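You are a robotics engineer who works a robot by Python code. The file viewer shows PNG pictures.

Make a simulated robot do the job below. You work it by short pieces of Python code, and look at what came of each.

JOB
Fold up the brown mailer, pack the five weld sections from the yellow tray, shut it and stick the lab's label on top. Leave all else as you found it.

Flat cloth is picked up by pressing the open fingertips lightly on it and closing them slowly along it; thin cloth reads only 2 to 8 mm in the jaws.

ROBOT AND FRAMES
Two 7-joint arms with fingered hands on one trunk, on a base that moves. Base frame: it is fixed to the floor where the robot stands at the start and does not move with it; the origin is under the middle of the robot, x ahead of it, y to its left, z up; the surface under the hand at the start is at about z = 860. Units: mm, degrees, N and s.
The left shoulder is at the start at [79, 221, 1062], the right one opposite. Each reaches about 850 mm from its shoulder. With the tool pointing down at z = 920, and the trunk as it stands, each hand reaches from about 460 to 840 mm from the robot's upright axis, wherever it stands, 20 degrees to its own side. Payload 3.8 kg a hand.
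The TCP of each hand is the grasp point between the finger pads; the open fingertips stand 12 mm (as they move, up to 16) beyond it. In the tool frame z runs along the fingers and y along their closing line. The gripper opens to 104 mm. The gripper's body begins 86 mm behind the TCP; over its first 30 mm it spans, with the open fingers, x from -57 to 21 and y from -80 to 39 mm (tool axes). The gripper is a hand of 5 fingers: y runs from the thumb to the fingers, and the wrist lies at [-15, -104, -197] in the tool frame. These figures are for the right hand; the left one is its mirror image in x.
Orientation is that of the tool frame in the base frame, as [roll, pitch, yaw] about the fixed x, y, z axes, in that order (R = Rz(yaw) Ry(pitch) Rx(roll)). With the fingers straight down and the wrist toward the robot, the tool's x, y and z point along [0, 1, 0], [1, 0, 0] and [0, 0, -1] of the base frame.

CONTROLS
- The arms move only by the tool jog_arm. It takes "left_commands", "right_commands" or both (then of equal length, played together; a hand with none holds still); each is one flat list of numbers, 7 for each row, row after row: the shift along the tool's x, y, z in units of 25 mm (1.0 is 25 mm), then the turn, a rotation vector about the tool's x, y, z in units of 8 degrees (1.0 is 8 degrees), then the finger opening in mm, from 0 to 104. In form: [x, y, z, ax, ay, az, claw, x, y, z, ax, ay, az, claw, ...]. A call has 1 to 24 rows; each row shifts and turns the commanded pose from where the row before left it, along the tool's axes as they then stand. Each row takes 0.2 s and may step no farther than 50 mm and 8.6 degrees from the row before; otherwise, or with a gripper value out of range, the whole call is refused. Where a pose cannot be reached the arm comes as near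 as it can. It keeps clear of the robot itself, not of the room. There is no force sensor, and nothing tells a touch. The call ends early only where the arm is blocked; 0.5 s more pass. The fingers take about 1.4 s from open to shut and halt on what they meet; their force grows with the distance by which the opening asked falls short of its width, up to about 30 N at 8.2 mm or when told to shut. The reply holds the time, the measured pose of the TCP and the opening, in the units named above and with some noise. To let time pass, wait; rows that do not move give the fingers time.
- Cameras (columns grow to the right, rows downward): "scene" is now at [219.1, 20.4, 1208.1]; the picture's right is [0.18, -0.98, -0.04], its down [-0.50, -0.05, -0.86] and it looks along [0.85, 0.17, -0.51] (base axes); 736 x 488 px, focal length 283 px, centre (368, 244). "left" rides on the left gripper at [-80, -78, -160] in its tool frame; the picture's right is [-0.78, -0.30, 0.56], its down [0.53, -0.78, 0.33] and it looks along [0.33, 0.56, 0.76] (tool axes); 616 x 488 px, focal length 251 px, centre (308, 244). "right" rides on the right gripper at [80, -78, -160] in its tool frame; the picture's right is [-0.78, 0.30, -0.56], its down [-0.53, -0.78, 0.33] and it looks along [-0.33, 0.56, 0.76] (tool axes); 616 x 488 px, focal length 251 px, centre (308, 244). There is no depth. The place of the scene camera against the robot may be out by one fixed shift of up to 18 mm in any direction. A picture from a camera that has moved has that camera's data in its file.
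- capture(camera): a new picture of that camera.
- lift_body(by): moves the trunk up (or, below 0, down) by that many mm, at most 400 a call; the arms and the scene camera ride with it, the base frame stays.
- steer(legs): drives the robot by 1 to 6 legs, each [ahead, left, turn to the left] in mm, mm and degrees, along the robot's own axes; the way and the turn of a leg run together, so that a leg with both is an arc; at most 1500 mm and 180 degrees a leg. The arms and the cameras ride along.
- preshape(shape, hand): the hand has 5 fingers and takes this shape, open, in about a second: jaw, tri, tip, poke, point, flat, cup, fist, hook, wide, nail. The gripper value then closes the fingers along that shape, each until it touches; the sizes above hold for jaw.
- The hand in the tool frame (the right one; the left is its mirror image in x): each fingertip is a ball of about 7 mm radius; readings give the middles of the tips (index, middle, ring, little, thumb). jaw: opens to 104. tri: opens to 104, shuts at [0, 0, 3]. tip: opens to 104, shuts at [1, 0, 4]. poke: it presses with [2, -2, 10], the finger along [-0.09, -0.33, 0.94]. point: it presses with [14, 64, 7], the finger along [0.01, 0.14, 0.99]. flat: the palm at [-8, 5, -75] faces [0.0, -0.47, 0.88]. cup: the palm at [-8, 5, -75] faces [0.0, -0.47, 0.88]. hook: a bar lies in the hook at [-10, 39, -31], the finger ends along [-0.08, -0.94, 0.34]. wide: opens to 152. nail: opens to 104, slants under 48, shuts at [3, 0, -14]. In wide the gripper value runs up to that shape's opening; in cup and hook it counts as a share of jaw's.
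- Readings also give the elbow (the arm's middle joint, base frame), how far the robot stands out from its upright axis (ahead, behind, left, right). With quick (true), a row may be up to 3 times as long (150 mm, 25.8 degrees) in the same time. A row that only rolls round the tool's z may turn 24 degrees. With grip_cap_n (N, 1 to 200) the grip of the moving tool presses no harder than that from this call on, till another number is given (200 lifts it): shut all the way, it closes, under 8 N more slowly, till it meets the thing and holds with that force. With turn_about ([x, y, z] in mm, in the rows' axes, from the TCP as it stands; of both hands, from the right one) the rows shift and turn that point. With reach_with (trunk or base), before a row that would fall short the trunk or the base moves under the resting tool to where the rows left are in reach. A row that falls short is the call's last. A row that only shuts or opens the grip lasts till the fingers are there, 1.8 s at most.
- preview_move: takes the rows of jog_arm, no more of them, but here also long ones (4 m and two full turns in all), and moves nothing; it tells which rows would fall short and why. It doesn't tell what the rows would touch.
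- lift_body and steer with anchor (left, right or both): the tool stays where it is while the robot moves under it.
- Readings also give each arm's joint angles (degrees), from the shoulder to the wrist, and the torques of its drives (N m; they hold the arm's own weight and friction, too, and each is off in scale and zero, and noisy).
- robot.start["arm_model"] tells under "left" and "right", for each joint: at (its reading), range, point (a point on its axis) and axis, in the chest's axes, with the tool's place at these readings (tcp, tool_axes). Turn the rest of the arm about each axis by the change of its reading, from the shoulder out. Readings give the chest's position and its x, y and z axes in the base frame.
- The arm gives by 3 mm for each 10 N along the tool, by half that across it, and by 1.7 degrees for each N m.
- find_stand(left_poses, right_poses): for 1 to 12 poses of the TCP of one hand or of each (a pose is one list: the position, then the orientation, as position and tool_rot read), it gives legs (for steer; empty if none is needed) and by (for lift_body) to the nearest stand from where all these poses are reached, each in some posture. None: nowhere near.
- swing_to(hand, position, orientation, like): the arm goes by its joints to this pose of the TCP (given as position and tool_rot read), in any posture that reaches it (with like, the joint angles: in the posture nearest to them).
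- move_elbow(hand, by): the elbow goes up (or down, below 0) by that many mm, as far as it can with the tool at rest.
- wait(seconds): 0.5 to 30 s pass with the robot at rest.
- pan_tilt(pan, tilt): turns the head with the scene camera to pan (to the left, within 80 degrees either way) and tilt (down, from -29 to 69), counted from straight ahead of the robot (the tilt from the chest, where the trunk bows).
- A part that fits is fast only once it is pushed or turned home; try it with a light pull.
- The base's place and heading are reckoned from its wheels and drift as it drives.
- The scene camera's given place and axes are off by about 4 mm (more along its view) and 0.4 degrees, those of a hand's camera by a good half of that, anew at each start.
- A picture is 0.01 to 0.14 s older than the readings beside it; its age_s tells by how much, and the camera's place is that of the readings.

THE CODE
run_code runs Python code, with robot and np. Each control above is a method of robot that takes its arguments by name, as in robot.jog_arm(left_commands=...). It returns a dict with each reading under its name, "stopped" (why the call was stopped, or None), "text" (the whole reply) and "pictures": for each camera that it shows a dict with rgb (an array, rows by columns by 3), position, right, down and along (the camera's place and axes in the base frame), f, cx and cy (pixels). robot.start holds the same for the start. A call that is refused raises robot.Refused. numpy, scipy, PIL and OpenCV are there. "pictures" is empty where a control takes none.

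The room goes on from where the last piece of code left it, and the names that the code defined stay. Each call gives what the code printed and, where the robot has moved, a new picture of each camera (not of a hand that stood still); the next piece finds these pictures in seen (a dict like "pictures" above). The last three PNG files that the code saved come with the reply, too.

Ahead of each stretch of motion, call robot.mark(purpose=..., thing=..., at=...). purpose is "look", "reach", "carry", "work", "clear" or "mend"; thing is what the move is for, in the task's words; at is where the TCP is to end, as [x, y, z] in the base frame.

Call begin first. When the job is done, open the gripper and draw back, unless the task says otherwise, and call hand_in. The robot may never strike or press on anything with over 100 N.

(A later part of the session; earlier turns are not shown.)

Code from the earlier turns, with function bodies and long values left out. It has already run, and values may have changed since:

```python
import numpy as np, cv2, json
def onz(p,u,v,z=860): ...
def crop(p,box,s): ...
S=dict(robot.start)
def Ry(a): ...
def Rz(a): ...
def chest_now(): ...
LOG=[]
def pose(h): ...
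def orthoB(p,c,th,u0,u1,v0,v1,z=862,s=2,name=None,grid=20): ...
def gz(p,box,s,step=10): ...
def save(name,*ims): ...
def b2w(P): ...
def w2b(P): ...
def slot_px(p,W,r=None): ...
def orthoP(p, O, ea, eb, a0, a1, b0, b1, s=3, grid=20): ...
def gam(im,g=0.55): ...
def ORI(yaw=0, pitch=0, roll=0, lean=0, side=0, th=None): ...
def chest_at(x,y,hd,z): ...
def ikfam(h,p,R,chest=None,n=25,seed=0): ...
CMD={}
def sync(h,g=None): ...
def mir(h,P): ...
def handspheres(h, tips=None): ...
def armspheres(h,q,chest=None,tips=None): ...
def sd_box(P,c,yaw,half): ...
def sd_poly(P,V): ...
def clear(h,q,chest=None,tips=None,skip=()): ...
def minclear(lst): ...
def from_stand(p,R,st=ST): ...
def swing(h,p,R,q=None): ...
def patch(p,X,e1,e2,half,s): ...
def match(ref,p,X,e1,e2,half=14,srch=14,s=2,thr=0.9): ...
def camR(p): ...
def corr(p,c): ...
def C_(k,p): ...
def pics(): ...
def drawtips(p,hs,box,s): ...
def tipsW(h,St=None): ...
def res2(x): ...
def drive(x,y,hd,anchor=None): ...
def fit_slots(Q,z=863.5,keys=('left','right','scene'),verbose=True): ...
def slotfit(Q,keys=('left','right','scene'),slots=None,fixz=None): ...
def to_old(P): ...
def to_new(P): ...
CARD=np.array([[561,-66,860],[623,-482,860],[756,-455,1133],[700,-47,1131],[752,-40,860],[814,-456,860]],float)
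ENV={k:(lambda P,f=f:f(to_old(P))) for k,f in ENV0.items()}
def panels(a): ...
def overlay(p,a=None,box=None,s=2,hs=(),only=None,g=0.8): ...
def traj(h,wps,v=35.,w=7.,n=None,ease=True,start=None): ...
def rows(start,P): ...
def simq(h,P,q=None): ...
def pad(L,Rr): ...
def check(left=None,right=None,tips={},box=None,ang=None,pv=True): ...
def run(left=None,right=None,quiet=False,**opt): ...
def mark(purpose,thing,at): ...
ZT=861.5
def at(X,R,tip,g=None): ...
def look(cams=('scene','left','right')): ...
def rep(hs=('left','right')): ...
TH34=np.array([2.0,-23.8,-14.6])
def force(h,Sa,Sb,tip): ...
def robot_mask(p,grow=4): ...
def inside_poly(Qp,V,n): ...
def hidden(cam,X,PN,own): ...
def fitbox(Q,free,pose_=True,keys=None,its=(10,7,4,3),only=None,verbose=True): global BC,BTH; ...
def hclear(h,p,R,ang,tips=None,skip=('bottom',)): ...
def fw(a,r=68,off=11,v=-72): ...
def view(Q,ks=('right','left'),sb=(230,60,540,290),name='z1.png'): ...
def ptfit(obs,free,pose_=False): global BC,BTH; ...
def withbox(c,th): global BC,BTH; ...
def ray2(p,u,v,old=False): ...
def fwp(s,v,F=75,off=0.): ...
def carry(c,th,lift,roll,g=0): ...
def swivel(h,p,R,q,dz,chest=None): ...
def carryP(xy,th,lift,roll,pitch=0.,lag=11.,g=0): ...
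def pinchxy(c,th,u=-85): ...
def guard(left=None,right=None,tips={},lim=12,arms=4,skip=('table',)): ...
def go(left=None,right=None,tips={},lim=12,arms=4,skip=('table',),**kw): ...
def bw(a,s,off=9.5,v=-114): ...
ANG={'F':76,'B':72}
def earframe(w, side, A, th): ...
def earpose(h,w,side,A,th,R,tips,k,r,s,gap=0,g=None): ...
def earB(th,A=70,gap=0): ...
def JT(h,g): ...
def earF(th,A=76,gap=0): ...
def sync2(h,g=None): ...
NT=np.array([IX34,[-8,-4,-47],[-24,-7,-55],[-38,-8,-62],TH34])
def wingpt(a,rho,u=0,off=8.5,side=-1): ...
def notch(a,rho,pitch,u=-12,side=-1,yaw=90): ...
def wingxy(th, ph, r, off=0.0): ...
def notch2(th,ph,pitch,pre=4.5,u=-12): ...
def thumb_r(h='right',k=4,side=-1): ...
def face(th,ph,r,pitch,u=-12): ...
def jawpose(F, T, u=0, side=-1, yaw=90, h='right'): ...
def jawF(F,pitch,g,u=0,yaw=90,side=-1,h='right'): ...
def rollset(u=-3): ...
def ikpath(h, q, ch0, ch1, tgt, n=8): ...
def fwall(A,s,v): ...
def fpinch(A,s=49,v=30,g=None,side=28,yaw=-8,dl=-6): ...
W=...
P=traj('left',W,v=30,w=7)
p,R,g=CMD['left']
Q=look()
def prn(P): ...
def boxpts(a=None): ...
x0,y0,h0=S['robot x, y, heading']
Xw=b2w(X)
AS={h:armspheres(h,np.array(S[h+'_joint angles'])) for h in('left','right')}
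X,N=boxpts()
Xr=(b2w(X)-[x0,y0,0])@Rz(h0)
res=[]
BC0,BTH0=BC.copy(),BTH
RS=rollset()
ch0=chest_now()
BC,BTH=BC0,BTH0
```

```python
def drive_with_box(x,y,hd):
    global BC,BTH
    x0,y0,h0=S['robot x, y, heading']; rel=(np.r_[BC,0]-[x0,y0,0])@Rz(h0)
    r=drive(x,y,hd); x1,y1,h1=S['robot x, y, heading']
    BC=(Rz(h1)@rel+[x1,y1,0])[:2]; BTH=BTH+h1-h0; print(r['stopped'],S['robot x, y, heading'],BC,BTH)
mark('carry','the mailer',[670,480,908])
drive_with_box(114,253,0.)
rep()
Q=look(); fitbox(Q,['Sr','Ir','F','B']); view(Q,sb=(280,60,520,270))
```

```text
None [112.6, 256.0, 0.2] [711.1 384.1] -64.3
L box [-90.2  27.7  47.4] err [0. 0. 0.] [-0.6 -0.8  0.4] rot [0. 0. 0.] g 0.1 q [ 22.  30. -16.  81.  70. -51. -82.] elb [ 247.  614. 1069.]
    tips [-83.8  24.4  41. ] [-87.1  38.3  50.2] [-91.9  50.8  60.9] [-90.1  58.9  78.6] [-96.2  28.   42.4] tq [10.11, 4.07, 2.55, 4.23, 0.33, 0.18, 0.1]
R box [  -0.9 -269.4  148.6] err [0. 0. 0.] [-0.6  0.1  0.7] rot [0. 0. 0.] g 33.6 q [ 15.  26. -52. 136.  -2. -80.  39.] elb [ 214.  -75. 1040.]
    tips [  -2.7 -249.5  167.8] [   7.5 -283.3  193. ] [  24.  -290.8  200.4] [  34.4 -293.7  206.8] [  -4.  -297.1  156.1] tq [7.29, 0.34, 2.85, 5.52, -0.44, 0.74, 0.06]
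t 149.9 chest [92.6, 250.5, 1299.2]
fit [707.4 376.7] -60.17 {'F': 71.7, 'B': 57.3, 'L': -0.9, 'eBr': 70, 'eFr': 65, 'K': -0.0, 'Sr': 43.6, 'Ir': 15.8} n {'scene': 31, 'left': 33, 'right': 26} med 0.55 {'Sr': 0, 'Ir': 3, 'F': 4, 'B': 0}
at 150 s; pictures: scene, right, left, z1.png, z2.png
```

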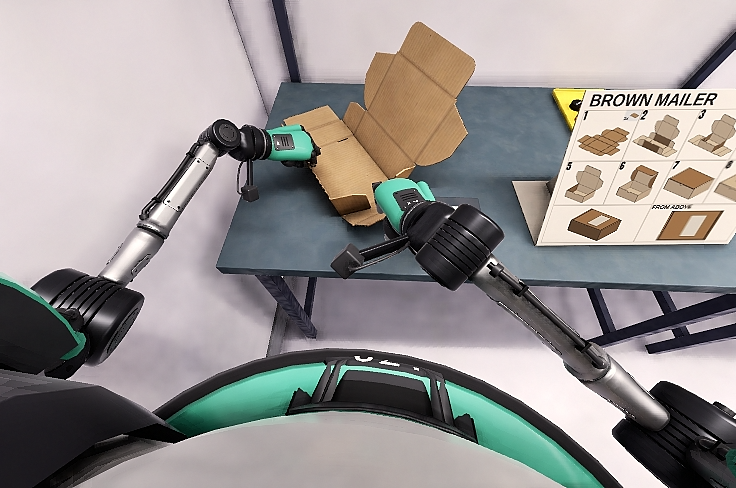

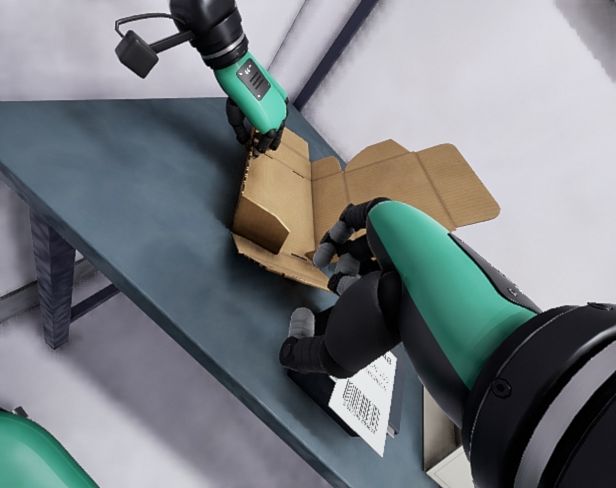

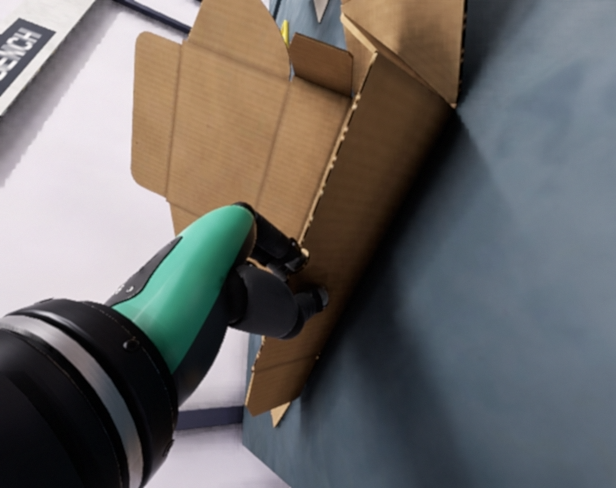

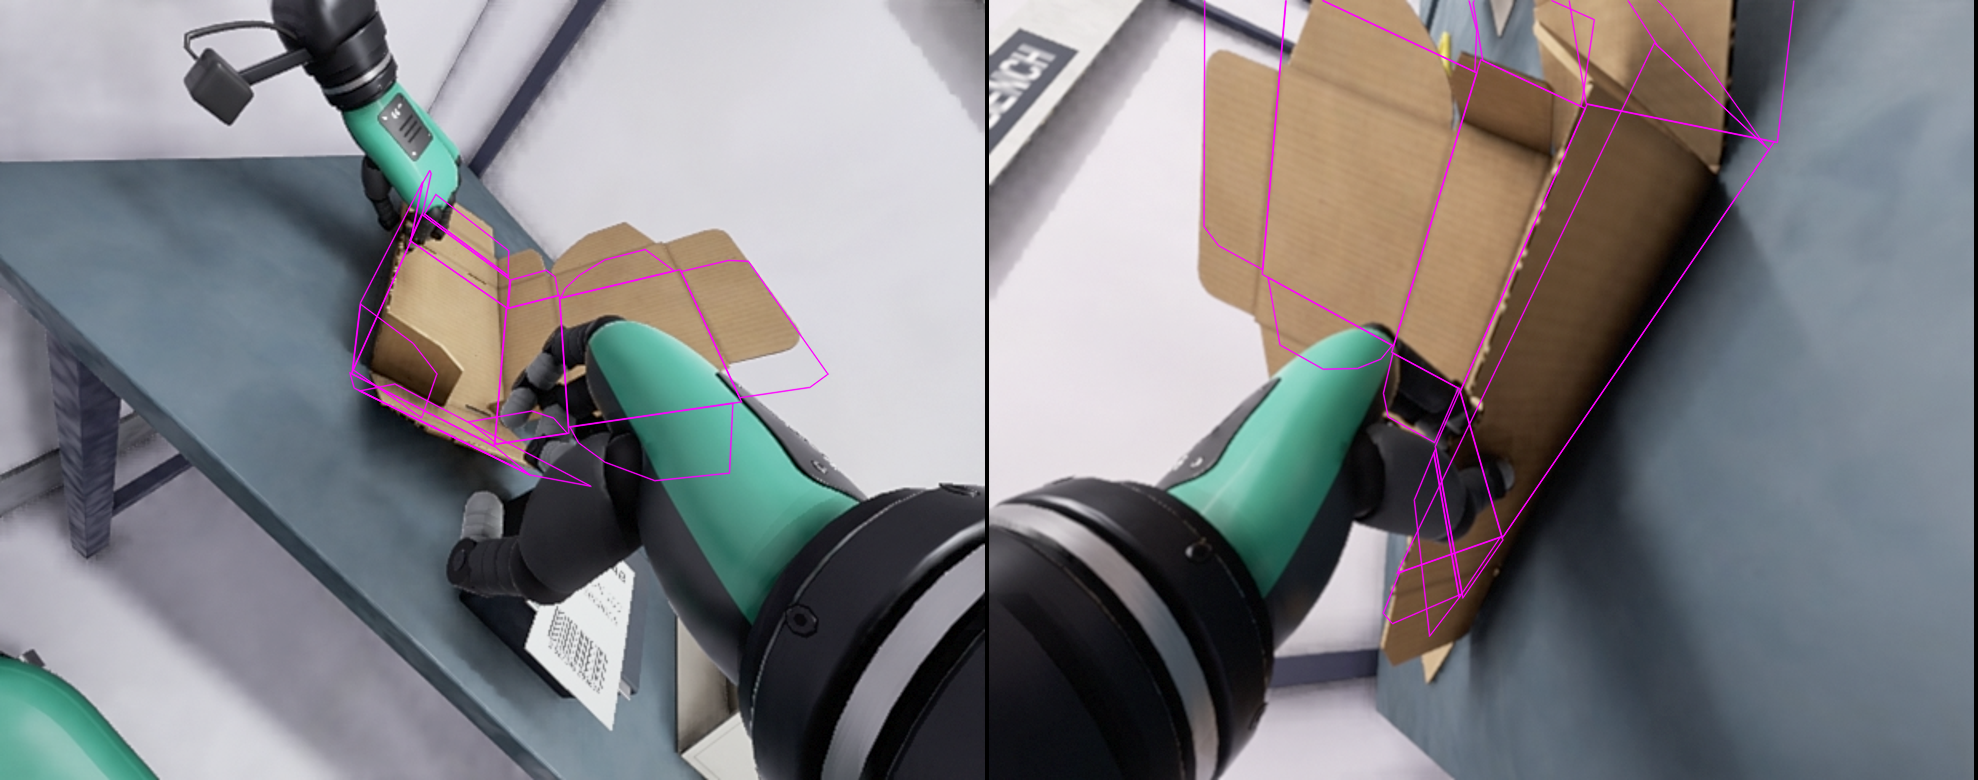

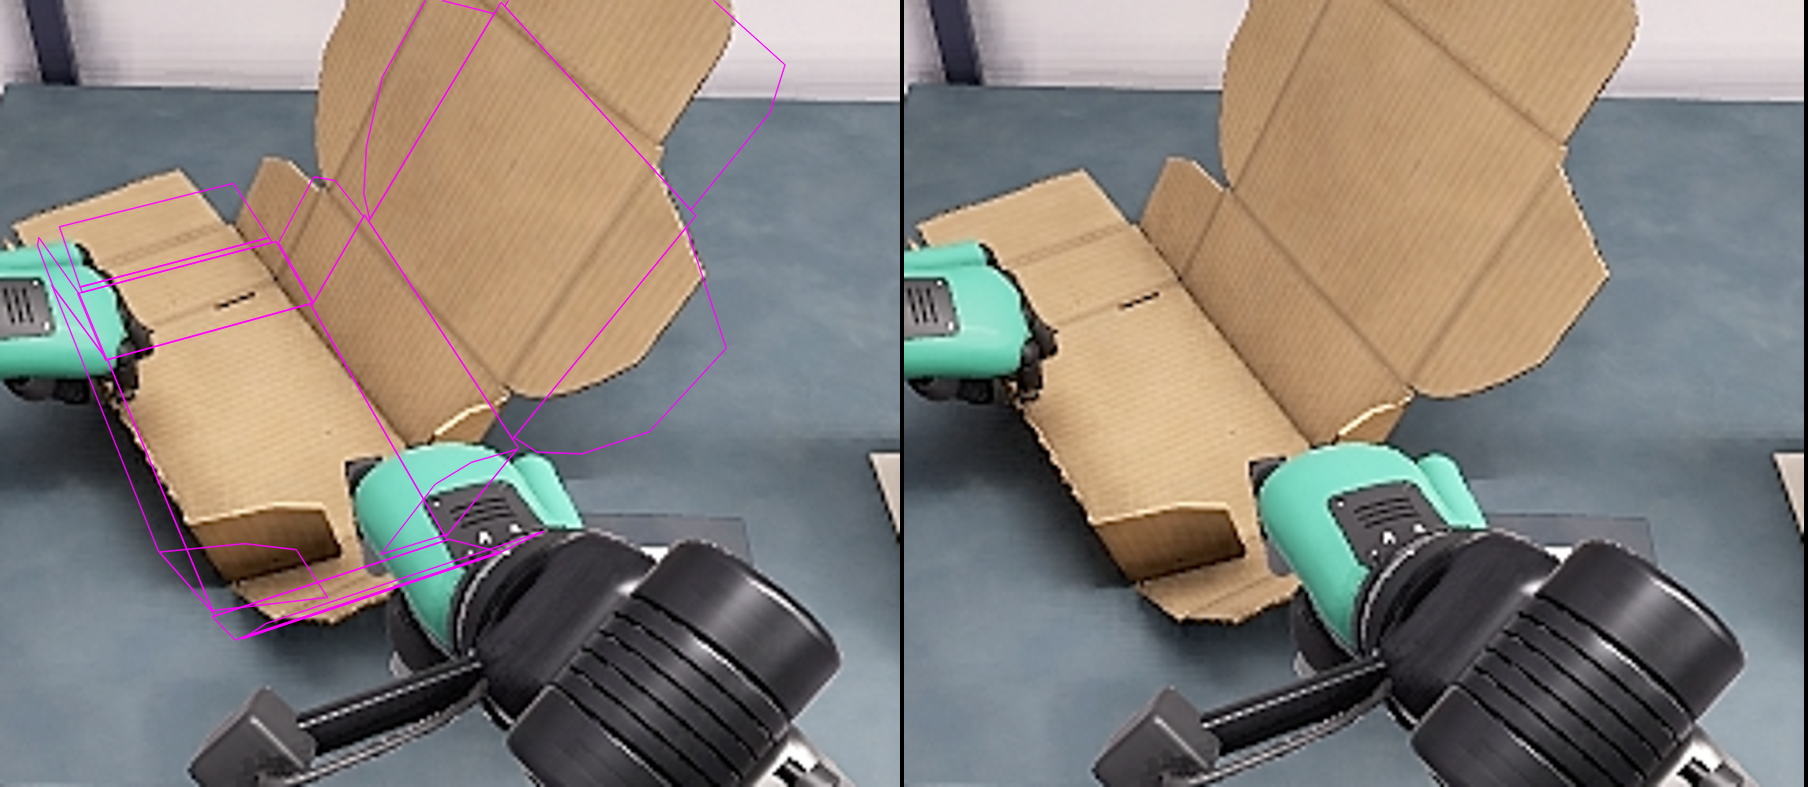

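```python
sc=lambda x,y:(280+x/3.75,60+y/3.75)
s_=Q['scene']
ANG.update(Sr=39,Ir=13.5,F=70)
ptfit([(s_,'L',(3,3,0),sc(328,188)),(s_,'L',(0,0,0),sc(508,390)),(s_,'L',(1,1,0),sc(658,148)),(s_,'Dr',(4,4,0),sc(703,273)),(s_,'Il',(2,2,0),sc(178,171)),(s_,'Il',(1,1,0),sc(14,225)),(s_,'F',(0,0,0),sc(188,521)),(s_,'bottom',(0,0,0),sc(233,580))],['F','B'],pose_=True)
fitbox(Q,['Sr','Ir','F','B']); view(Q,sb=(280,60,520,270)); rep()
print('printer far right top',onz(s_,280+744/3.75,60+518/3.75,935),'card rear foot',onz(s_,280+869/3.75,60+453/3.75,ZT),'card front foot',onz(s_,537,245.5,ZT), to_new(CARD) if 'to_new' in globals() else '')
```

```text
ptfit [731.1 387.3] -52.87 {'F': 74.2, 'B': 59.3, 'L': -0.9, 'eBr': 70, 'eFr': 65, 'K': -0.0, 'Sr': 39, 'Ir': 13.5} [-0.1  0.9 -1.7 -1.3  0.4 -0.1  0.5 -0.6  0.9 -0.2  0.2  0.2 -0.2 -0.4  0.2  1.6]
fit [728.5 390.4] -53.33 {'F': 78.6, 'B': 57.4, 'L': -0.9, 'eBr': 70, 'eFr': 65, 'K': -0.0, 'Sr': 36.2, 'Ir': 24.1} n {'scene': 182, 'left': 139, 'right': 140} med 0.49 {'Sr': 33, 'Ir': 6, 'F': 14, 'B': 0}
L box [-88.6  26.6  47.4] err [0. 0. 0.] [-0.7 -0.7  0.4] rot [0. 0. 0.] g 0.1 q [ 22.  30. -16.  81.  70. -51. -82.] elb [ 247.  614. 1069.]
    tips [-82.9  22.2  41. ] [-83.5  36.4  50.2] [-85.9  49.6  60.9] [-82.6  57.2  78.6] [-94.4  28.   42.4] tq [10.11, 4.07, 2.55, 4.23, 0.33, 0.18, 0.1]
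R box [ -57.5 -282.   148.6] err [0. 0. 0.] [-0.5  0.2  0.7] rot [0. 0. 0.] g 33.6 q [ 15.  26. -52. 136.  -2. -80.  39.] elb [ 214.  -75. 1040.]
    tips [ -55.4 -262.2  167.8] [ -51.8 -297.3  193. ] [ -37.1 -307.7  200.4] [ -27.4 -312.6  206.8] [ -65.8 -308.6  156.1] tq [7.29, 0.34, 2.85, 5.52, -0.44, 0.74, 0.06]
t 149.9 chest [92.6, 250.5, 1299.2]
printer far right top [620.6  82.1 935. ] card rear foot [755.4 -32.9 861.5] card front foot [566.1 -66.1 861.5] [[ 569.6  -56.8  860. ]
 [ 633.  -472.5  860. ]
 [ 765.9 -445.1 1133. ]
 [ 708.5  -37.3 1131. ]
 [ 760.5  -30.1  860. ]
 [ 823.9 -445.9  860. ]]
at 150 s; pictures: z1.png, z2.png
```

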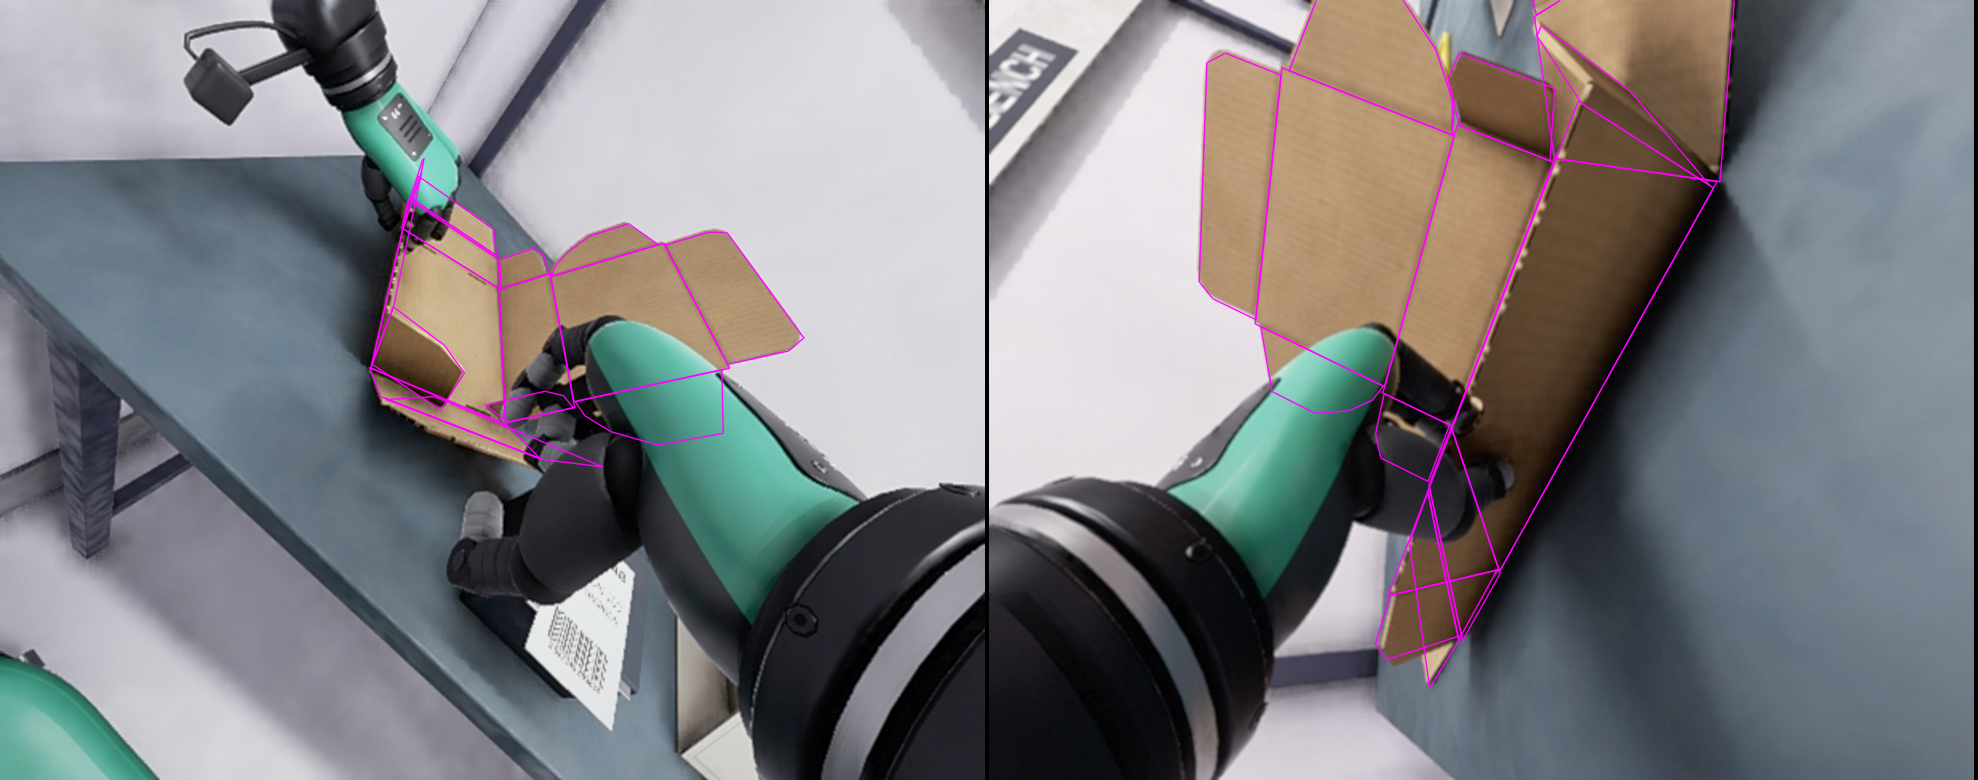

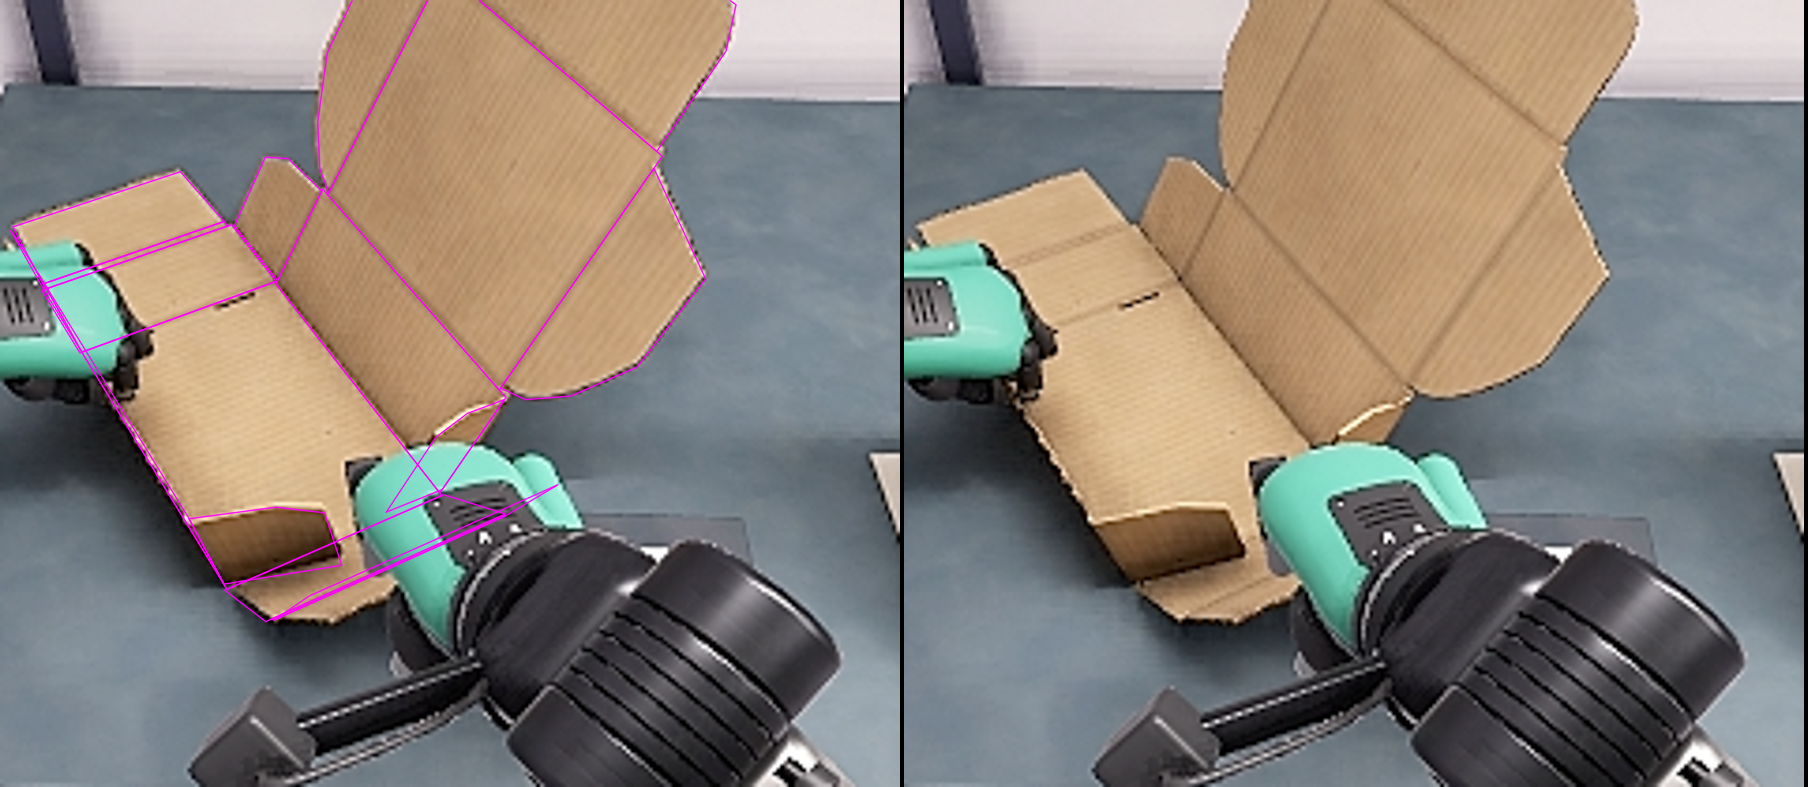

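```python
ANG.update(Sr=32,Ir=13.5,F=78)
def carry(h,c,th,dz=0,c0=None,th0=None,g=None):
    c0=BC if c0 is None else c0; th0=BTH if th0 is None else th0
    p,R,gg=CMD[h]; M=Rz(th-th0); return (M@(p-np.r_[c0,0])+np.r_[c,dz],M@R,g)
PTH=[((706,376),-67),((684,348),-80),((673,324),-87)]
X,N=boxpts(); 
for c,th in PTH:
    Y=X@Rz(th).T+[c[0],c[1],ZT]; d=prn(Y); print(c,th,round(d.min()),N[d.argmin()],'label',round(ENV['label'](Y).min()),'right hand',round(min((np.linalg.norm(Y[:,None]-armspheres('right',np.array(S['right_joint angles']))[0][None],axis=2)-armspheres('right',np.array(S['right_joint angles']))[1][None]).min(),999)))
P=traj('left',[carry('left',c,th) for c,th in PTH],v=20,w=4)
check(left=P)
```

```text
(706, 376) -67 18 Dr label 28 right hand 59
(684, 348) -80 5 Dr label 16 right hand 48
(673, 324) -87 -1 Dr label 10 right hand 49
left 10 rows; ikerr 0.0 margin [ 88.  46. 124.  54.  79.  41.  55.] q end [  39.   23.  -23.   56.   85.  -74. -117.] elbow [ 322.  576. 1101.]
    {'table': (35, 'f0', 0), 'printer': (191, 'f1', 9), 'label': (219, 'f0', 9), 'card': (429, 'f1', 9), 'wall': (41, 'upper', 0)}
    arms apart (172, 'upper', 'cam', 9)
    preview: every row is in reach | left fingertips at the last pose, as now bent (base frame): [[689.0, 408.0, 904.0], [704.0, 410.0, 913.0], [717.0, 413.0, 924.0], [724.0, 410.0, 941.0], [694.0, 421.0, 906.0]]
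at 150 s; pictures: scene
```

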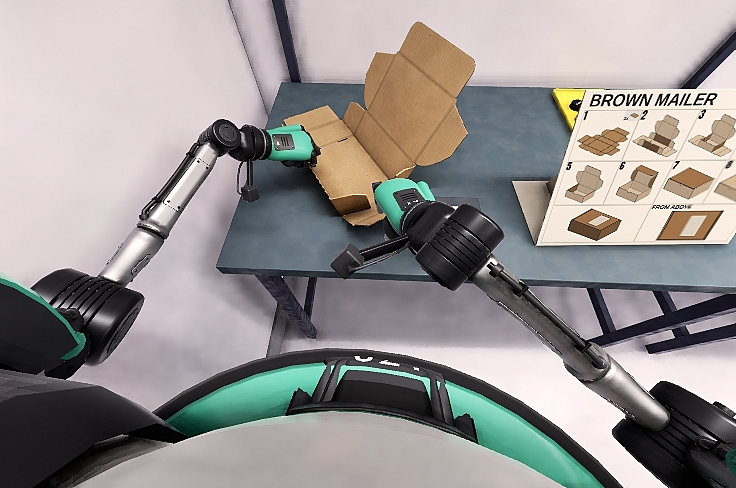

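```python
PTH=[((708,385),-67),((686,360),-80),((672,336),-88)]
P=traj('left',[carry('left',c,th) for c,th in PTH],v=20,w=4)
mark('carry','the mailer',P[-1][0])
go(left=P,quiet=True)
BC=np.array(PTH[-1][0],float); BTH=-88.
Q=look(); fitbox(Q,['Sr','Ir','F','B']); view(Q,sb=(280,60,520,270)); rep(('left',))
```

```text
fit [688.6 340.9] -81.95 {'F': 75.7, 'B': 61.6, 'L': -0.9, 'eBr': 70, 'eFr': 65, 'K': -0.0, 'Sr': 30.3, 'Ir': 12.1} n {'scene': 32, 'left': 26, 'right': 30} med 0.66 {'Sr': 0, 'Ir': 6, 'F': 8, 'B': 0}
L box [-87.8  18.8  48.9] err [-5.2 -0.8  2.1] [-5.7  0.4  1.2] rot [0.5 0.  0.7] g 0.1 q [  40.   24.  -22.   55.   85.  -76. -119.] elb [ 320.  581. 1101.]
    tips [-81.5  13.5  43.1] [-83.7  29.   52.7] [-86.5  41.9  63. ] [-79.   48.4  80.3] [-93.9  19.5  44.3] tq [13.2, -1.37, 0.8, 5.88, 1.43, -0.84, -0.05]
t 152.6 chest [91.3, 252.6, 1298.9]
at 153 s; pictures: scene, left, z1.png, z2.png
```

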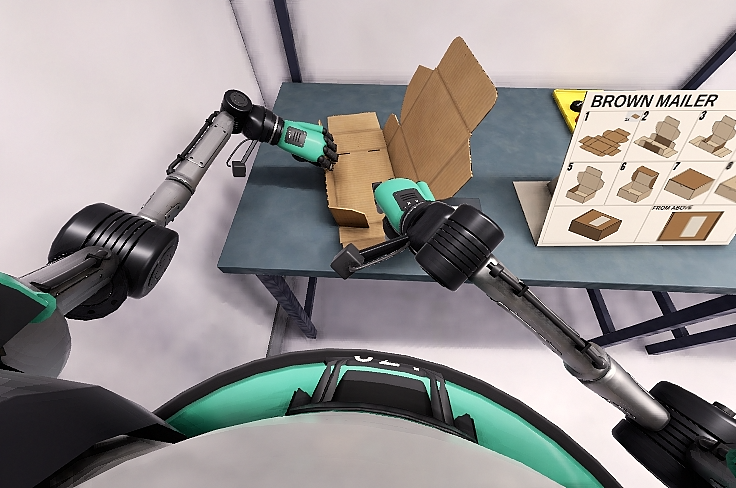

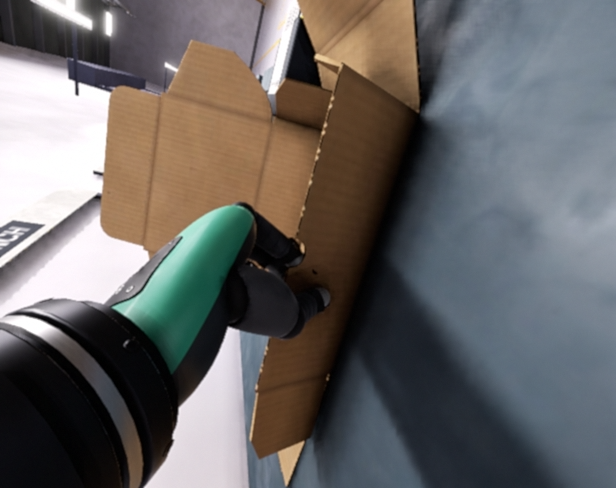

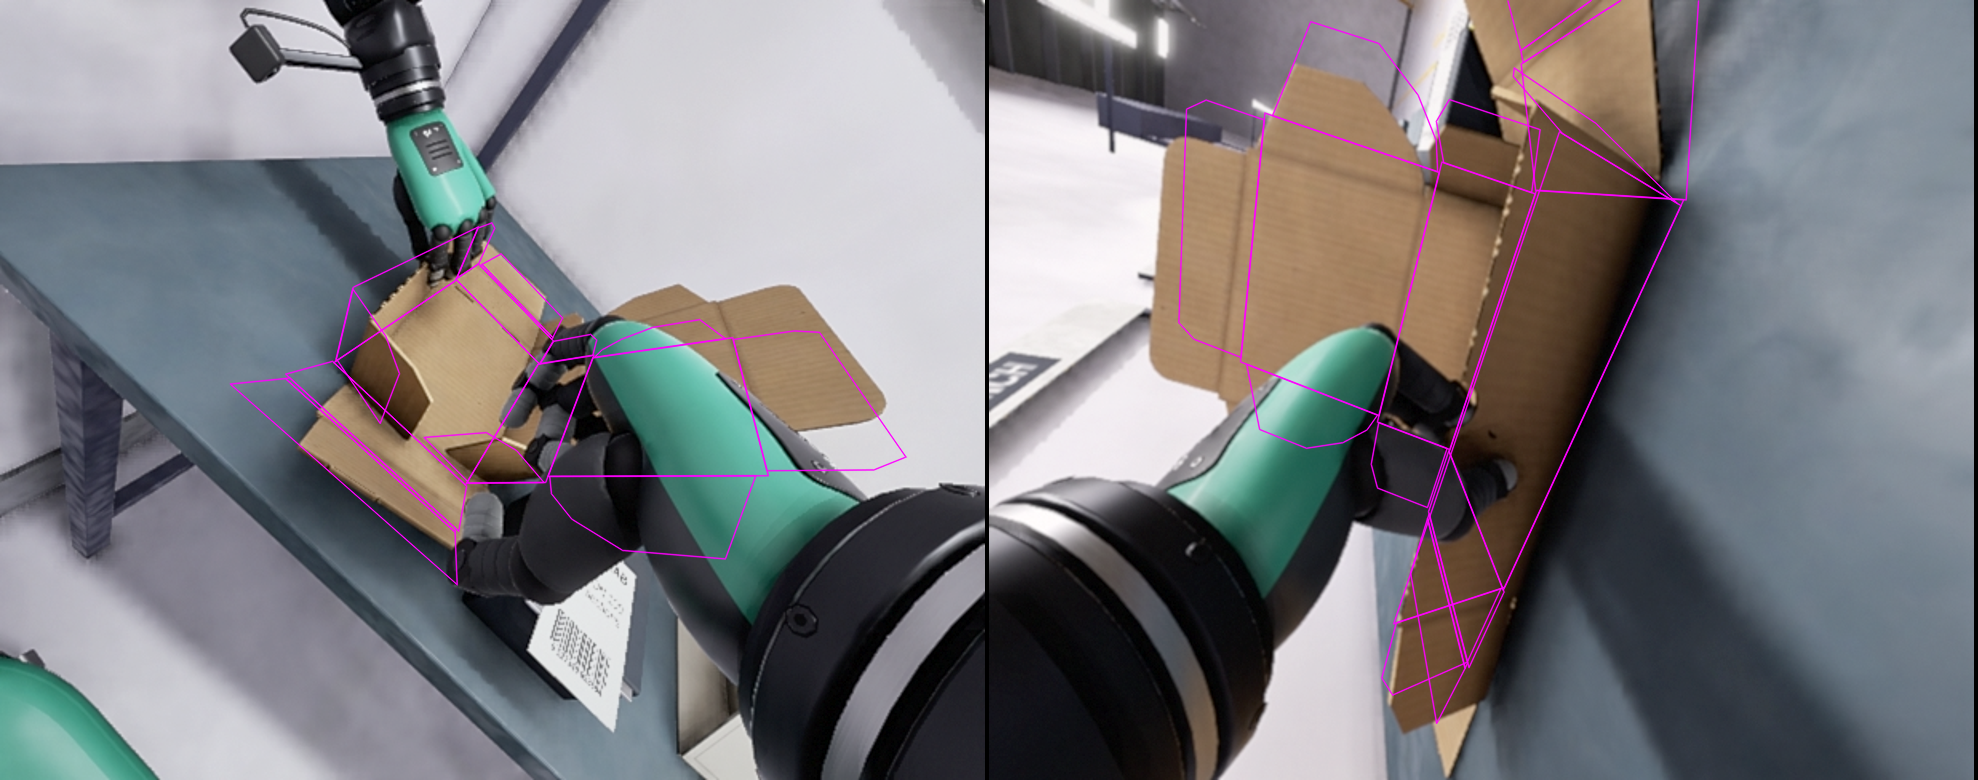

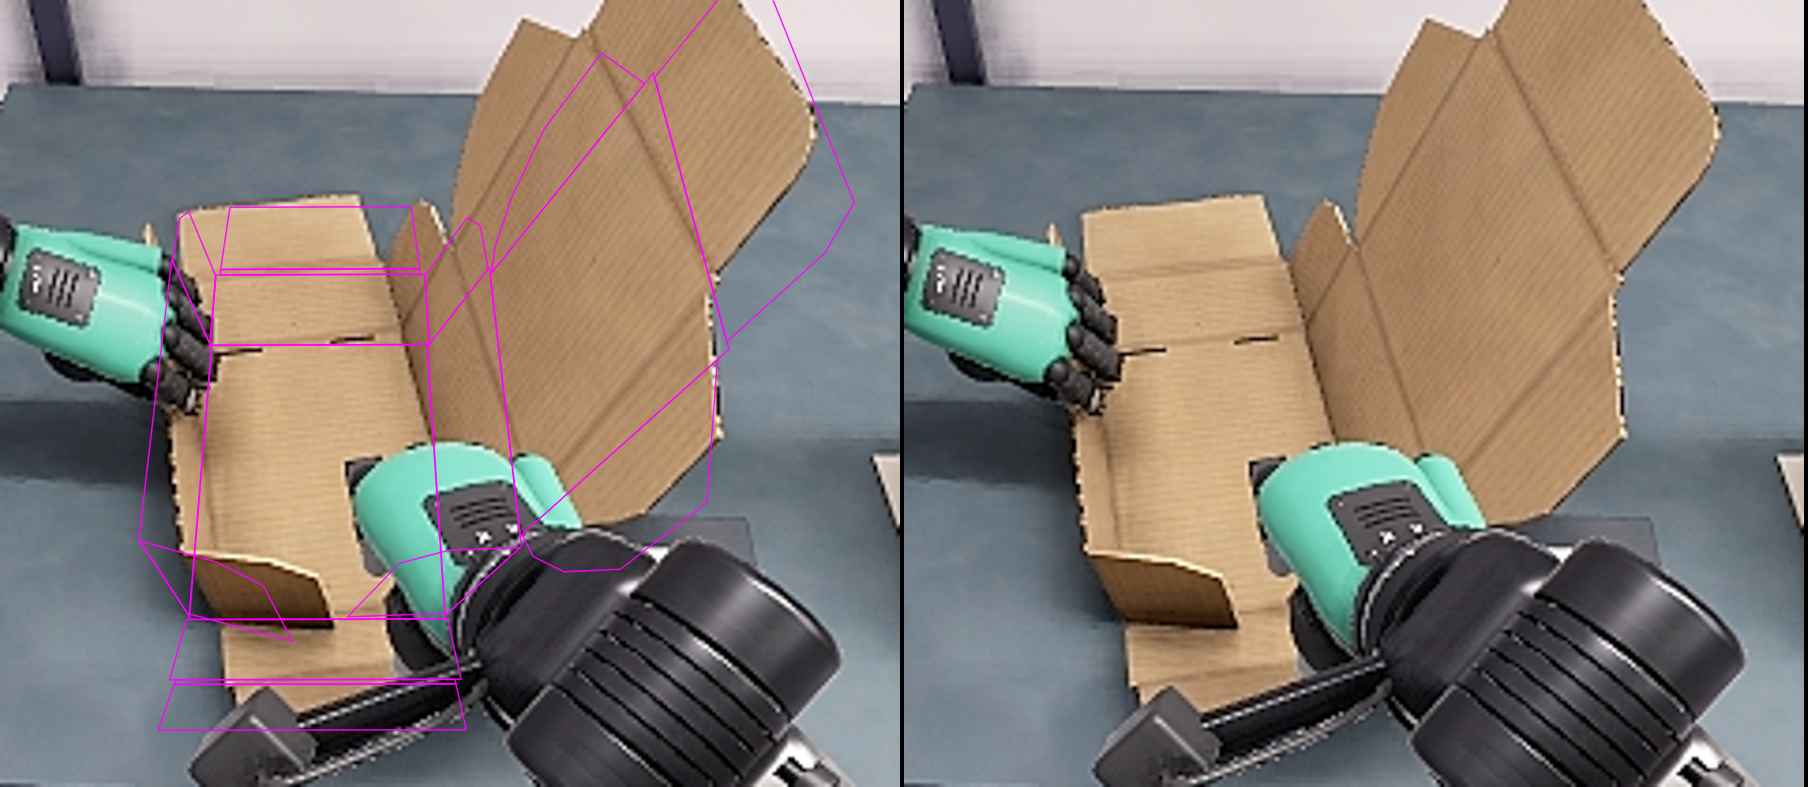

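```python
s_=Q['scene']
ptfit([(s_,'L',(3,3,0),sc(455,247)),(s_,'L',(2,2,0),sc(590,33)),(s_,'L',(1,1,0),sc(714,277)),(s_,'Dr',(4,4,0),sc(722,437)),(s_,'Il',(2,2,0),sc(358,196)),(s_,'Il',(1,1,0),sc(179,214)),(s_,'F',(0,0,0),sc(182,551)),(s_,'bottom',(0,0,0),sc(222,622))],['F','B'],pose_=True)
fitbox(Q,['Sr','Ir','F','B','eFr']); view(Q,sb=None); rep(('left',))
X,N=boxpts(); d=prn(b2w(X)); 
for nm in set(N): 
    m=min(dd for dd,n in zip(d,N) if n==nm)
    if m<30: print(nm,round(m,1))
print(force('left',S,LOG[-2],np.zeros(3)))
save('z2.png',gam(crop(Q['right'],(170,230,420,460),3.6),.45),gam(crop(Q['left'],(250,0,450,150),4.5),.5))
```

```text
ptfit [695.2 340.5] -73.32 {'F': 78.7, 'B': 66.6, 'L': -0.9, 'eBr': 70, 'eFr': 65, 'K': -0.0, 'Sr': 30.3, 'Ir': 12.1} [-0.1  0.7 -0.9 -1.8  0.8  1.7  0.2 -0.4  0.2 -0.2  0.1 -0.2 -0.3 -1.1 -0.2  0.6]
fit [692.6 343.2] -73.79 {'F': 82.6, 'B': 65.9, 'L': -0.9, 'eBr': 70, 'eFr': 69.5, 'K': -0.0, 'Sr': 34.5, 'Ir': 4.7} n {'scene': 185, 'left': 149, 'right': 129} med 0.63 {'Sr': 19, 'Ir': 22, 'F': 35, 'B': 0, 'eFr': 8}
L box [-83.2  26.6  48.9] err [-5.3 -0.   2.1] [-5.6  1.2  1.2] rot [ 0.5 -0.1  0.7] g 0.1 q [  40.   24.  -22.   55.   85.  -76. -119.] elb [ 320.  581. 1101.]
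    tips [-77.7  20.5  43.1] [-77.7  36.1  52.7] [-78.6  49.3  63. ] [-70.2  54.6  80.3] [-89.   28.2  44.3] tq [13.2, -1.37, 0.8, 5.88, 1.43, -0.84, -0.05]
t 152.6 chest [91.3, 252.6, 1298.9]
spr 24.4
Ir 20.8
eBr 4.8
Sr 21.9
Dr 3.9
L 9.7
B 4.2
(array([-5.3,  4.9, -2.1]), array([ 3.2, -1.1, -0.5, -0.1, -0.2, -0.1, -0.3]))
at 153 s; pictures: z1.png, z2.png
```

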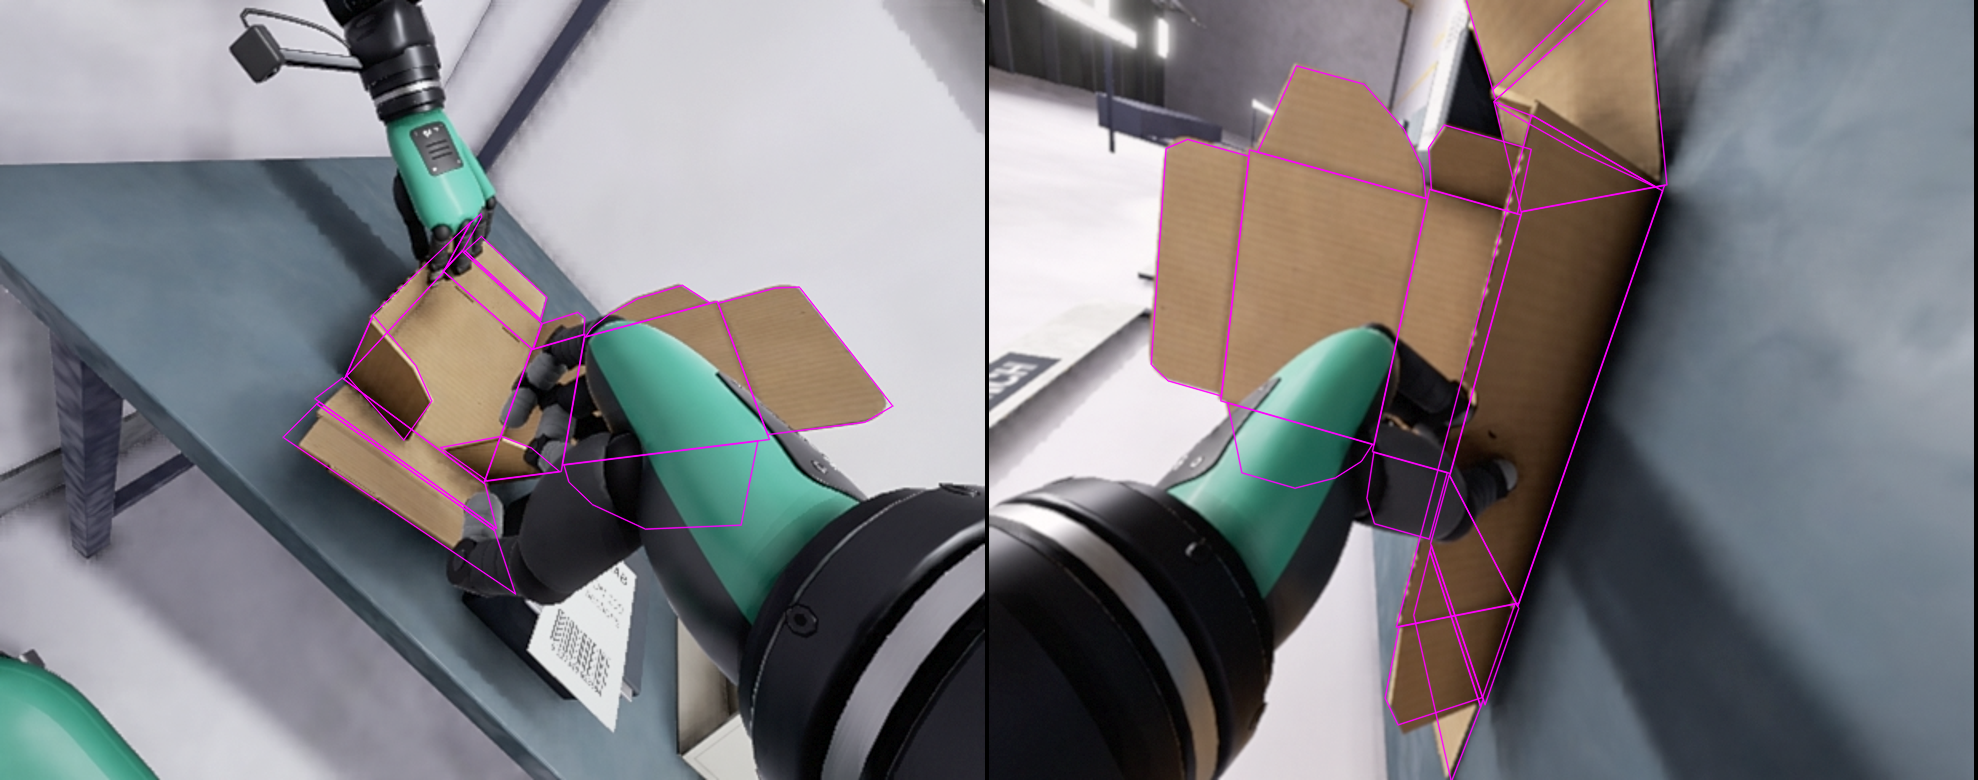

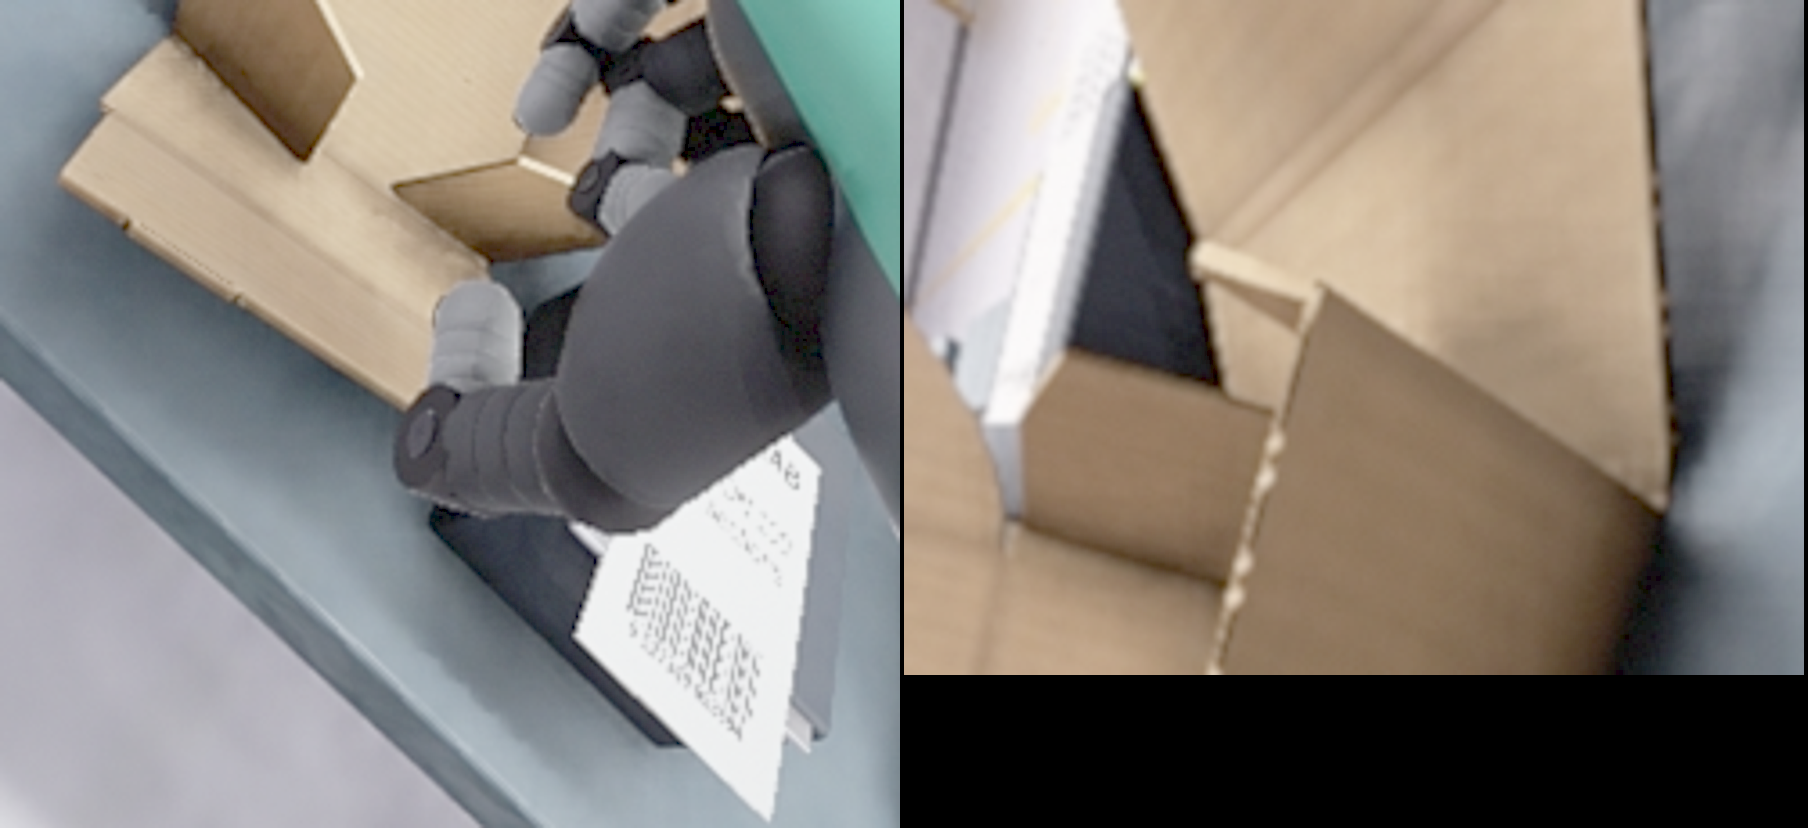

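```python
ANG.update(Sr=31,Ir=13); fitbox(Q,['Sr','Ir','F','B'],its=(5,4,3))
def face(th,ph,r,pitch,u=-15,off=9.5,g=34,yaw=90):
    c=wingxy(th,ph,r,off); return at((u,-122.5+c[0],c[1]),ORI(yaw,pitch),(2,-6.8-g/2,-14.6),g)
t0,f0=ANG['Sr'],ANG['Ir']
WA=[face(t0,f0,108,24,off=16),face(t0,f0,80,34,off=17),face(t0,f0,60,38,off=14)]
WB=[face(t0+12,20,56,38),face(60,26,52,37),face(76,30,49,35)]
PA=traj('right',WA,v=24); PB=traj('right',WB,v=18,w=4,start=PA[-1])
check(right=PA+PB,tips={'right':NT})
for i,(p,R,g) in enumerate(PA): print(i,w2b(p+R@TH34),hclear('right',p,R,ANG,NT))
```

```text
fit [692.7 343.6] -73.89 {'F': 83.0, 'B': 65.8, 'L': -0.9, 'eBr': 70, 'eFr': 69.5, 'K': -0.0, 'Sr': 34.9, 'Ir': 3.5} n {'scene': 181, 'left': 151, 'right': 129} med 0.64 {'Sr': 13, 'Ir': 21, 'F': 35, 'B': 0}
right 15 rows; ikerr 0.0 margin [ 68.  39.  84.   8. 110.  38. 101.] q end [ 20.  16. -57. 111. -30. -57.  56.] elbow [ 238.  -24. 1031.]
    {'table': (71, 'thumb', 5), 'printer': (77, 'f3', 5), 'label': (86, 'f3', 5), 'card': (314, 'fore', 14), 'wall': (340, 'cam', 14)}
    arms apart (104, 'palm', 'f0', 14)
    preview: every row is in reach | right fingertips at the last pose, as now bent (base frame): [[591.0, 331.0, 1024.0], [555.0, 309.0, 1035.0], [552.0, 292.0, 1040.0], [550.0, 280.0, 1045.0], [552.0, 320.0, 996.0]]
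0 [   4.6 -273.4  144.3] {}
1 [  -6.8 -284.4  122.5] {}
2 [ -14.5 -286.8  105.9] {'Ir': (21, 'f0')}
3 [ -15.7 -276.7   93.7] {'Ir': (18, 'thumb')}
4 [ -15.  -258.5   82.5] {'Ir': (9, 'thumb')}
5 [ -15.  -247.8   76.6] {'Ir': (7, 'thumb')}
at 153 s; pictures: scene
```

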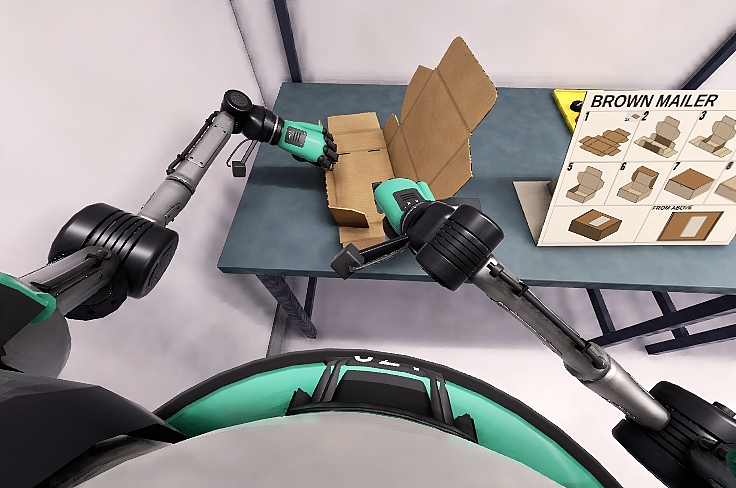

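```python
ptfit([(Q['right'],'Ir',(1,1,0),(187.2,279.4)),(Q['right'],'Sr',(1,1,0),(198.6,258.6))],['Sr','Ir'])
t0,f0=ANG['Sr'],ANG['Ir']
WA=[face(t0,f0,108,24,off=18),face(t0,f0,82,34,off=19),face(t0,f0,60,38,off=15)]
PA=traj('right',WA,v=24)
for i,(p,R,g) in enumerate(PA): print(i,w2b(p+R@TH34),hclear('right',p,R,ANG,NT),hclear('right',p,R,dict(ANG,Sr=35,Ir=4),NT))
```

```text
ptfit [692.7 343.6] -73.88 {'F': 83.0, 'B': 65.8, 'L': -0.9, 'eBr': 70, 'eFr': 69.5, 'K': -0.0, 'Sr': 28.7, 'Ir': 16.7} [-10.   -8.4  -6.8  -4.7]
0 [   4.3 -272.6  144.6] {} {}
1 [  -7.6 -283.   123.4] {} {}
2 [ -15.1 -285.2  107. ] {'Ir': (22, 'f0')} {'Ir': (22, 'f0')}
3 [ -15.5 -275.7   94.7] {'Ir': (18, 'thumb')} {'Ir': (17, 'thumb')}
4 [ -15.  -259.7   82.2] {'Ir': (11, 'thumb')} {'Ir': (11, 'thumb')}
5 [ -15.  -249.4   75.3] {'Ir': (8, 'thumb')} {'Ir': (7, 'f1')}
at 153 s; pictures: none, as the robot has not moved
```

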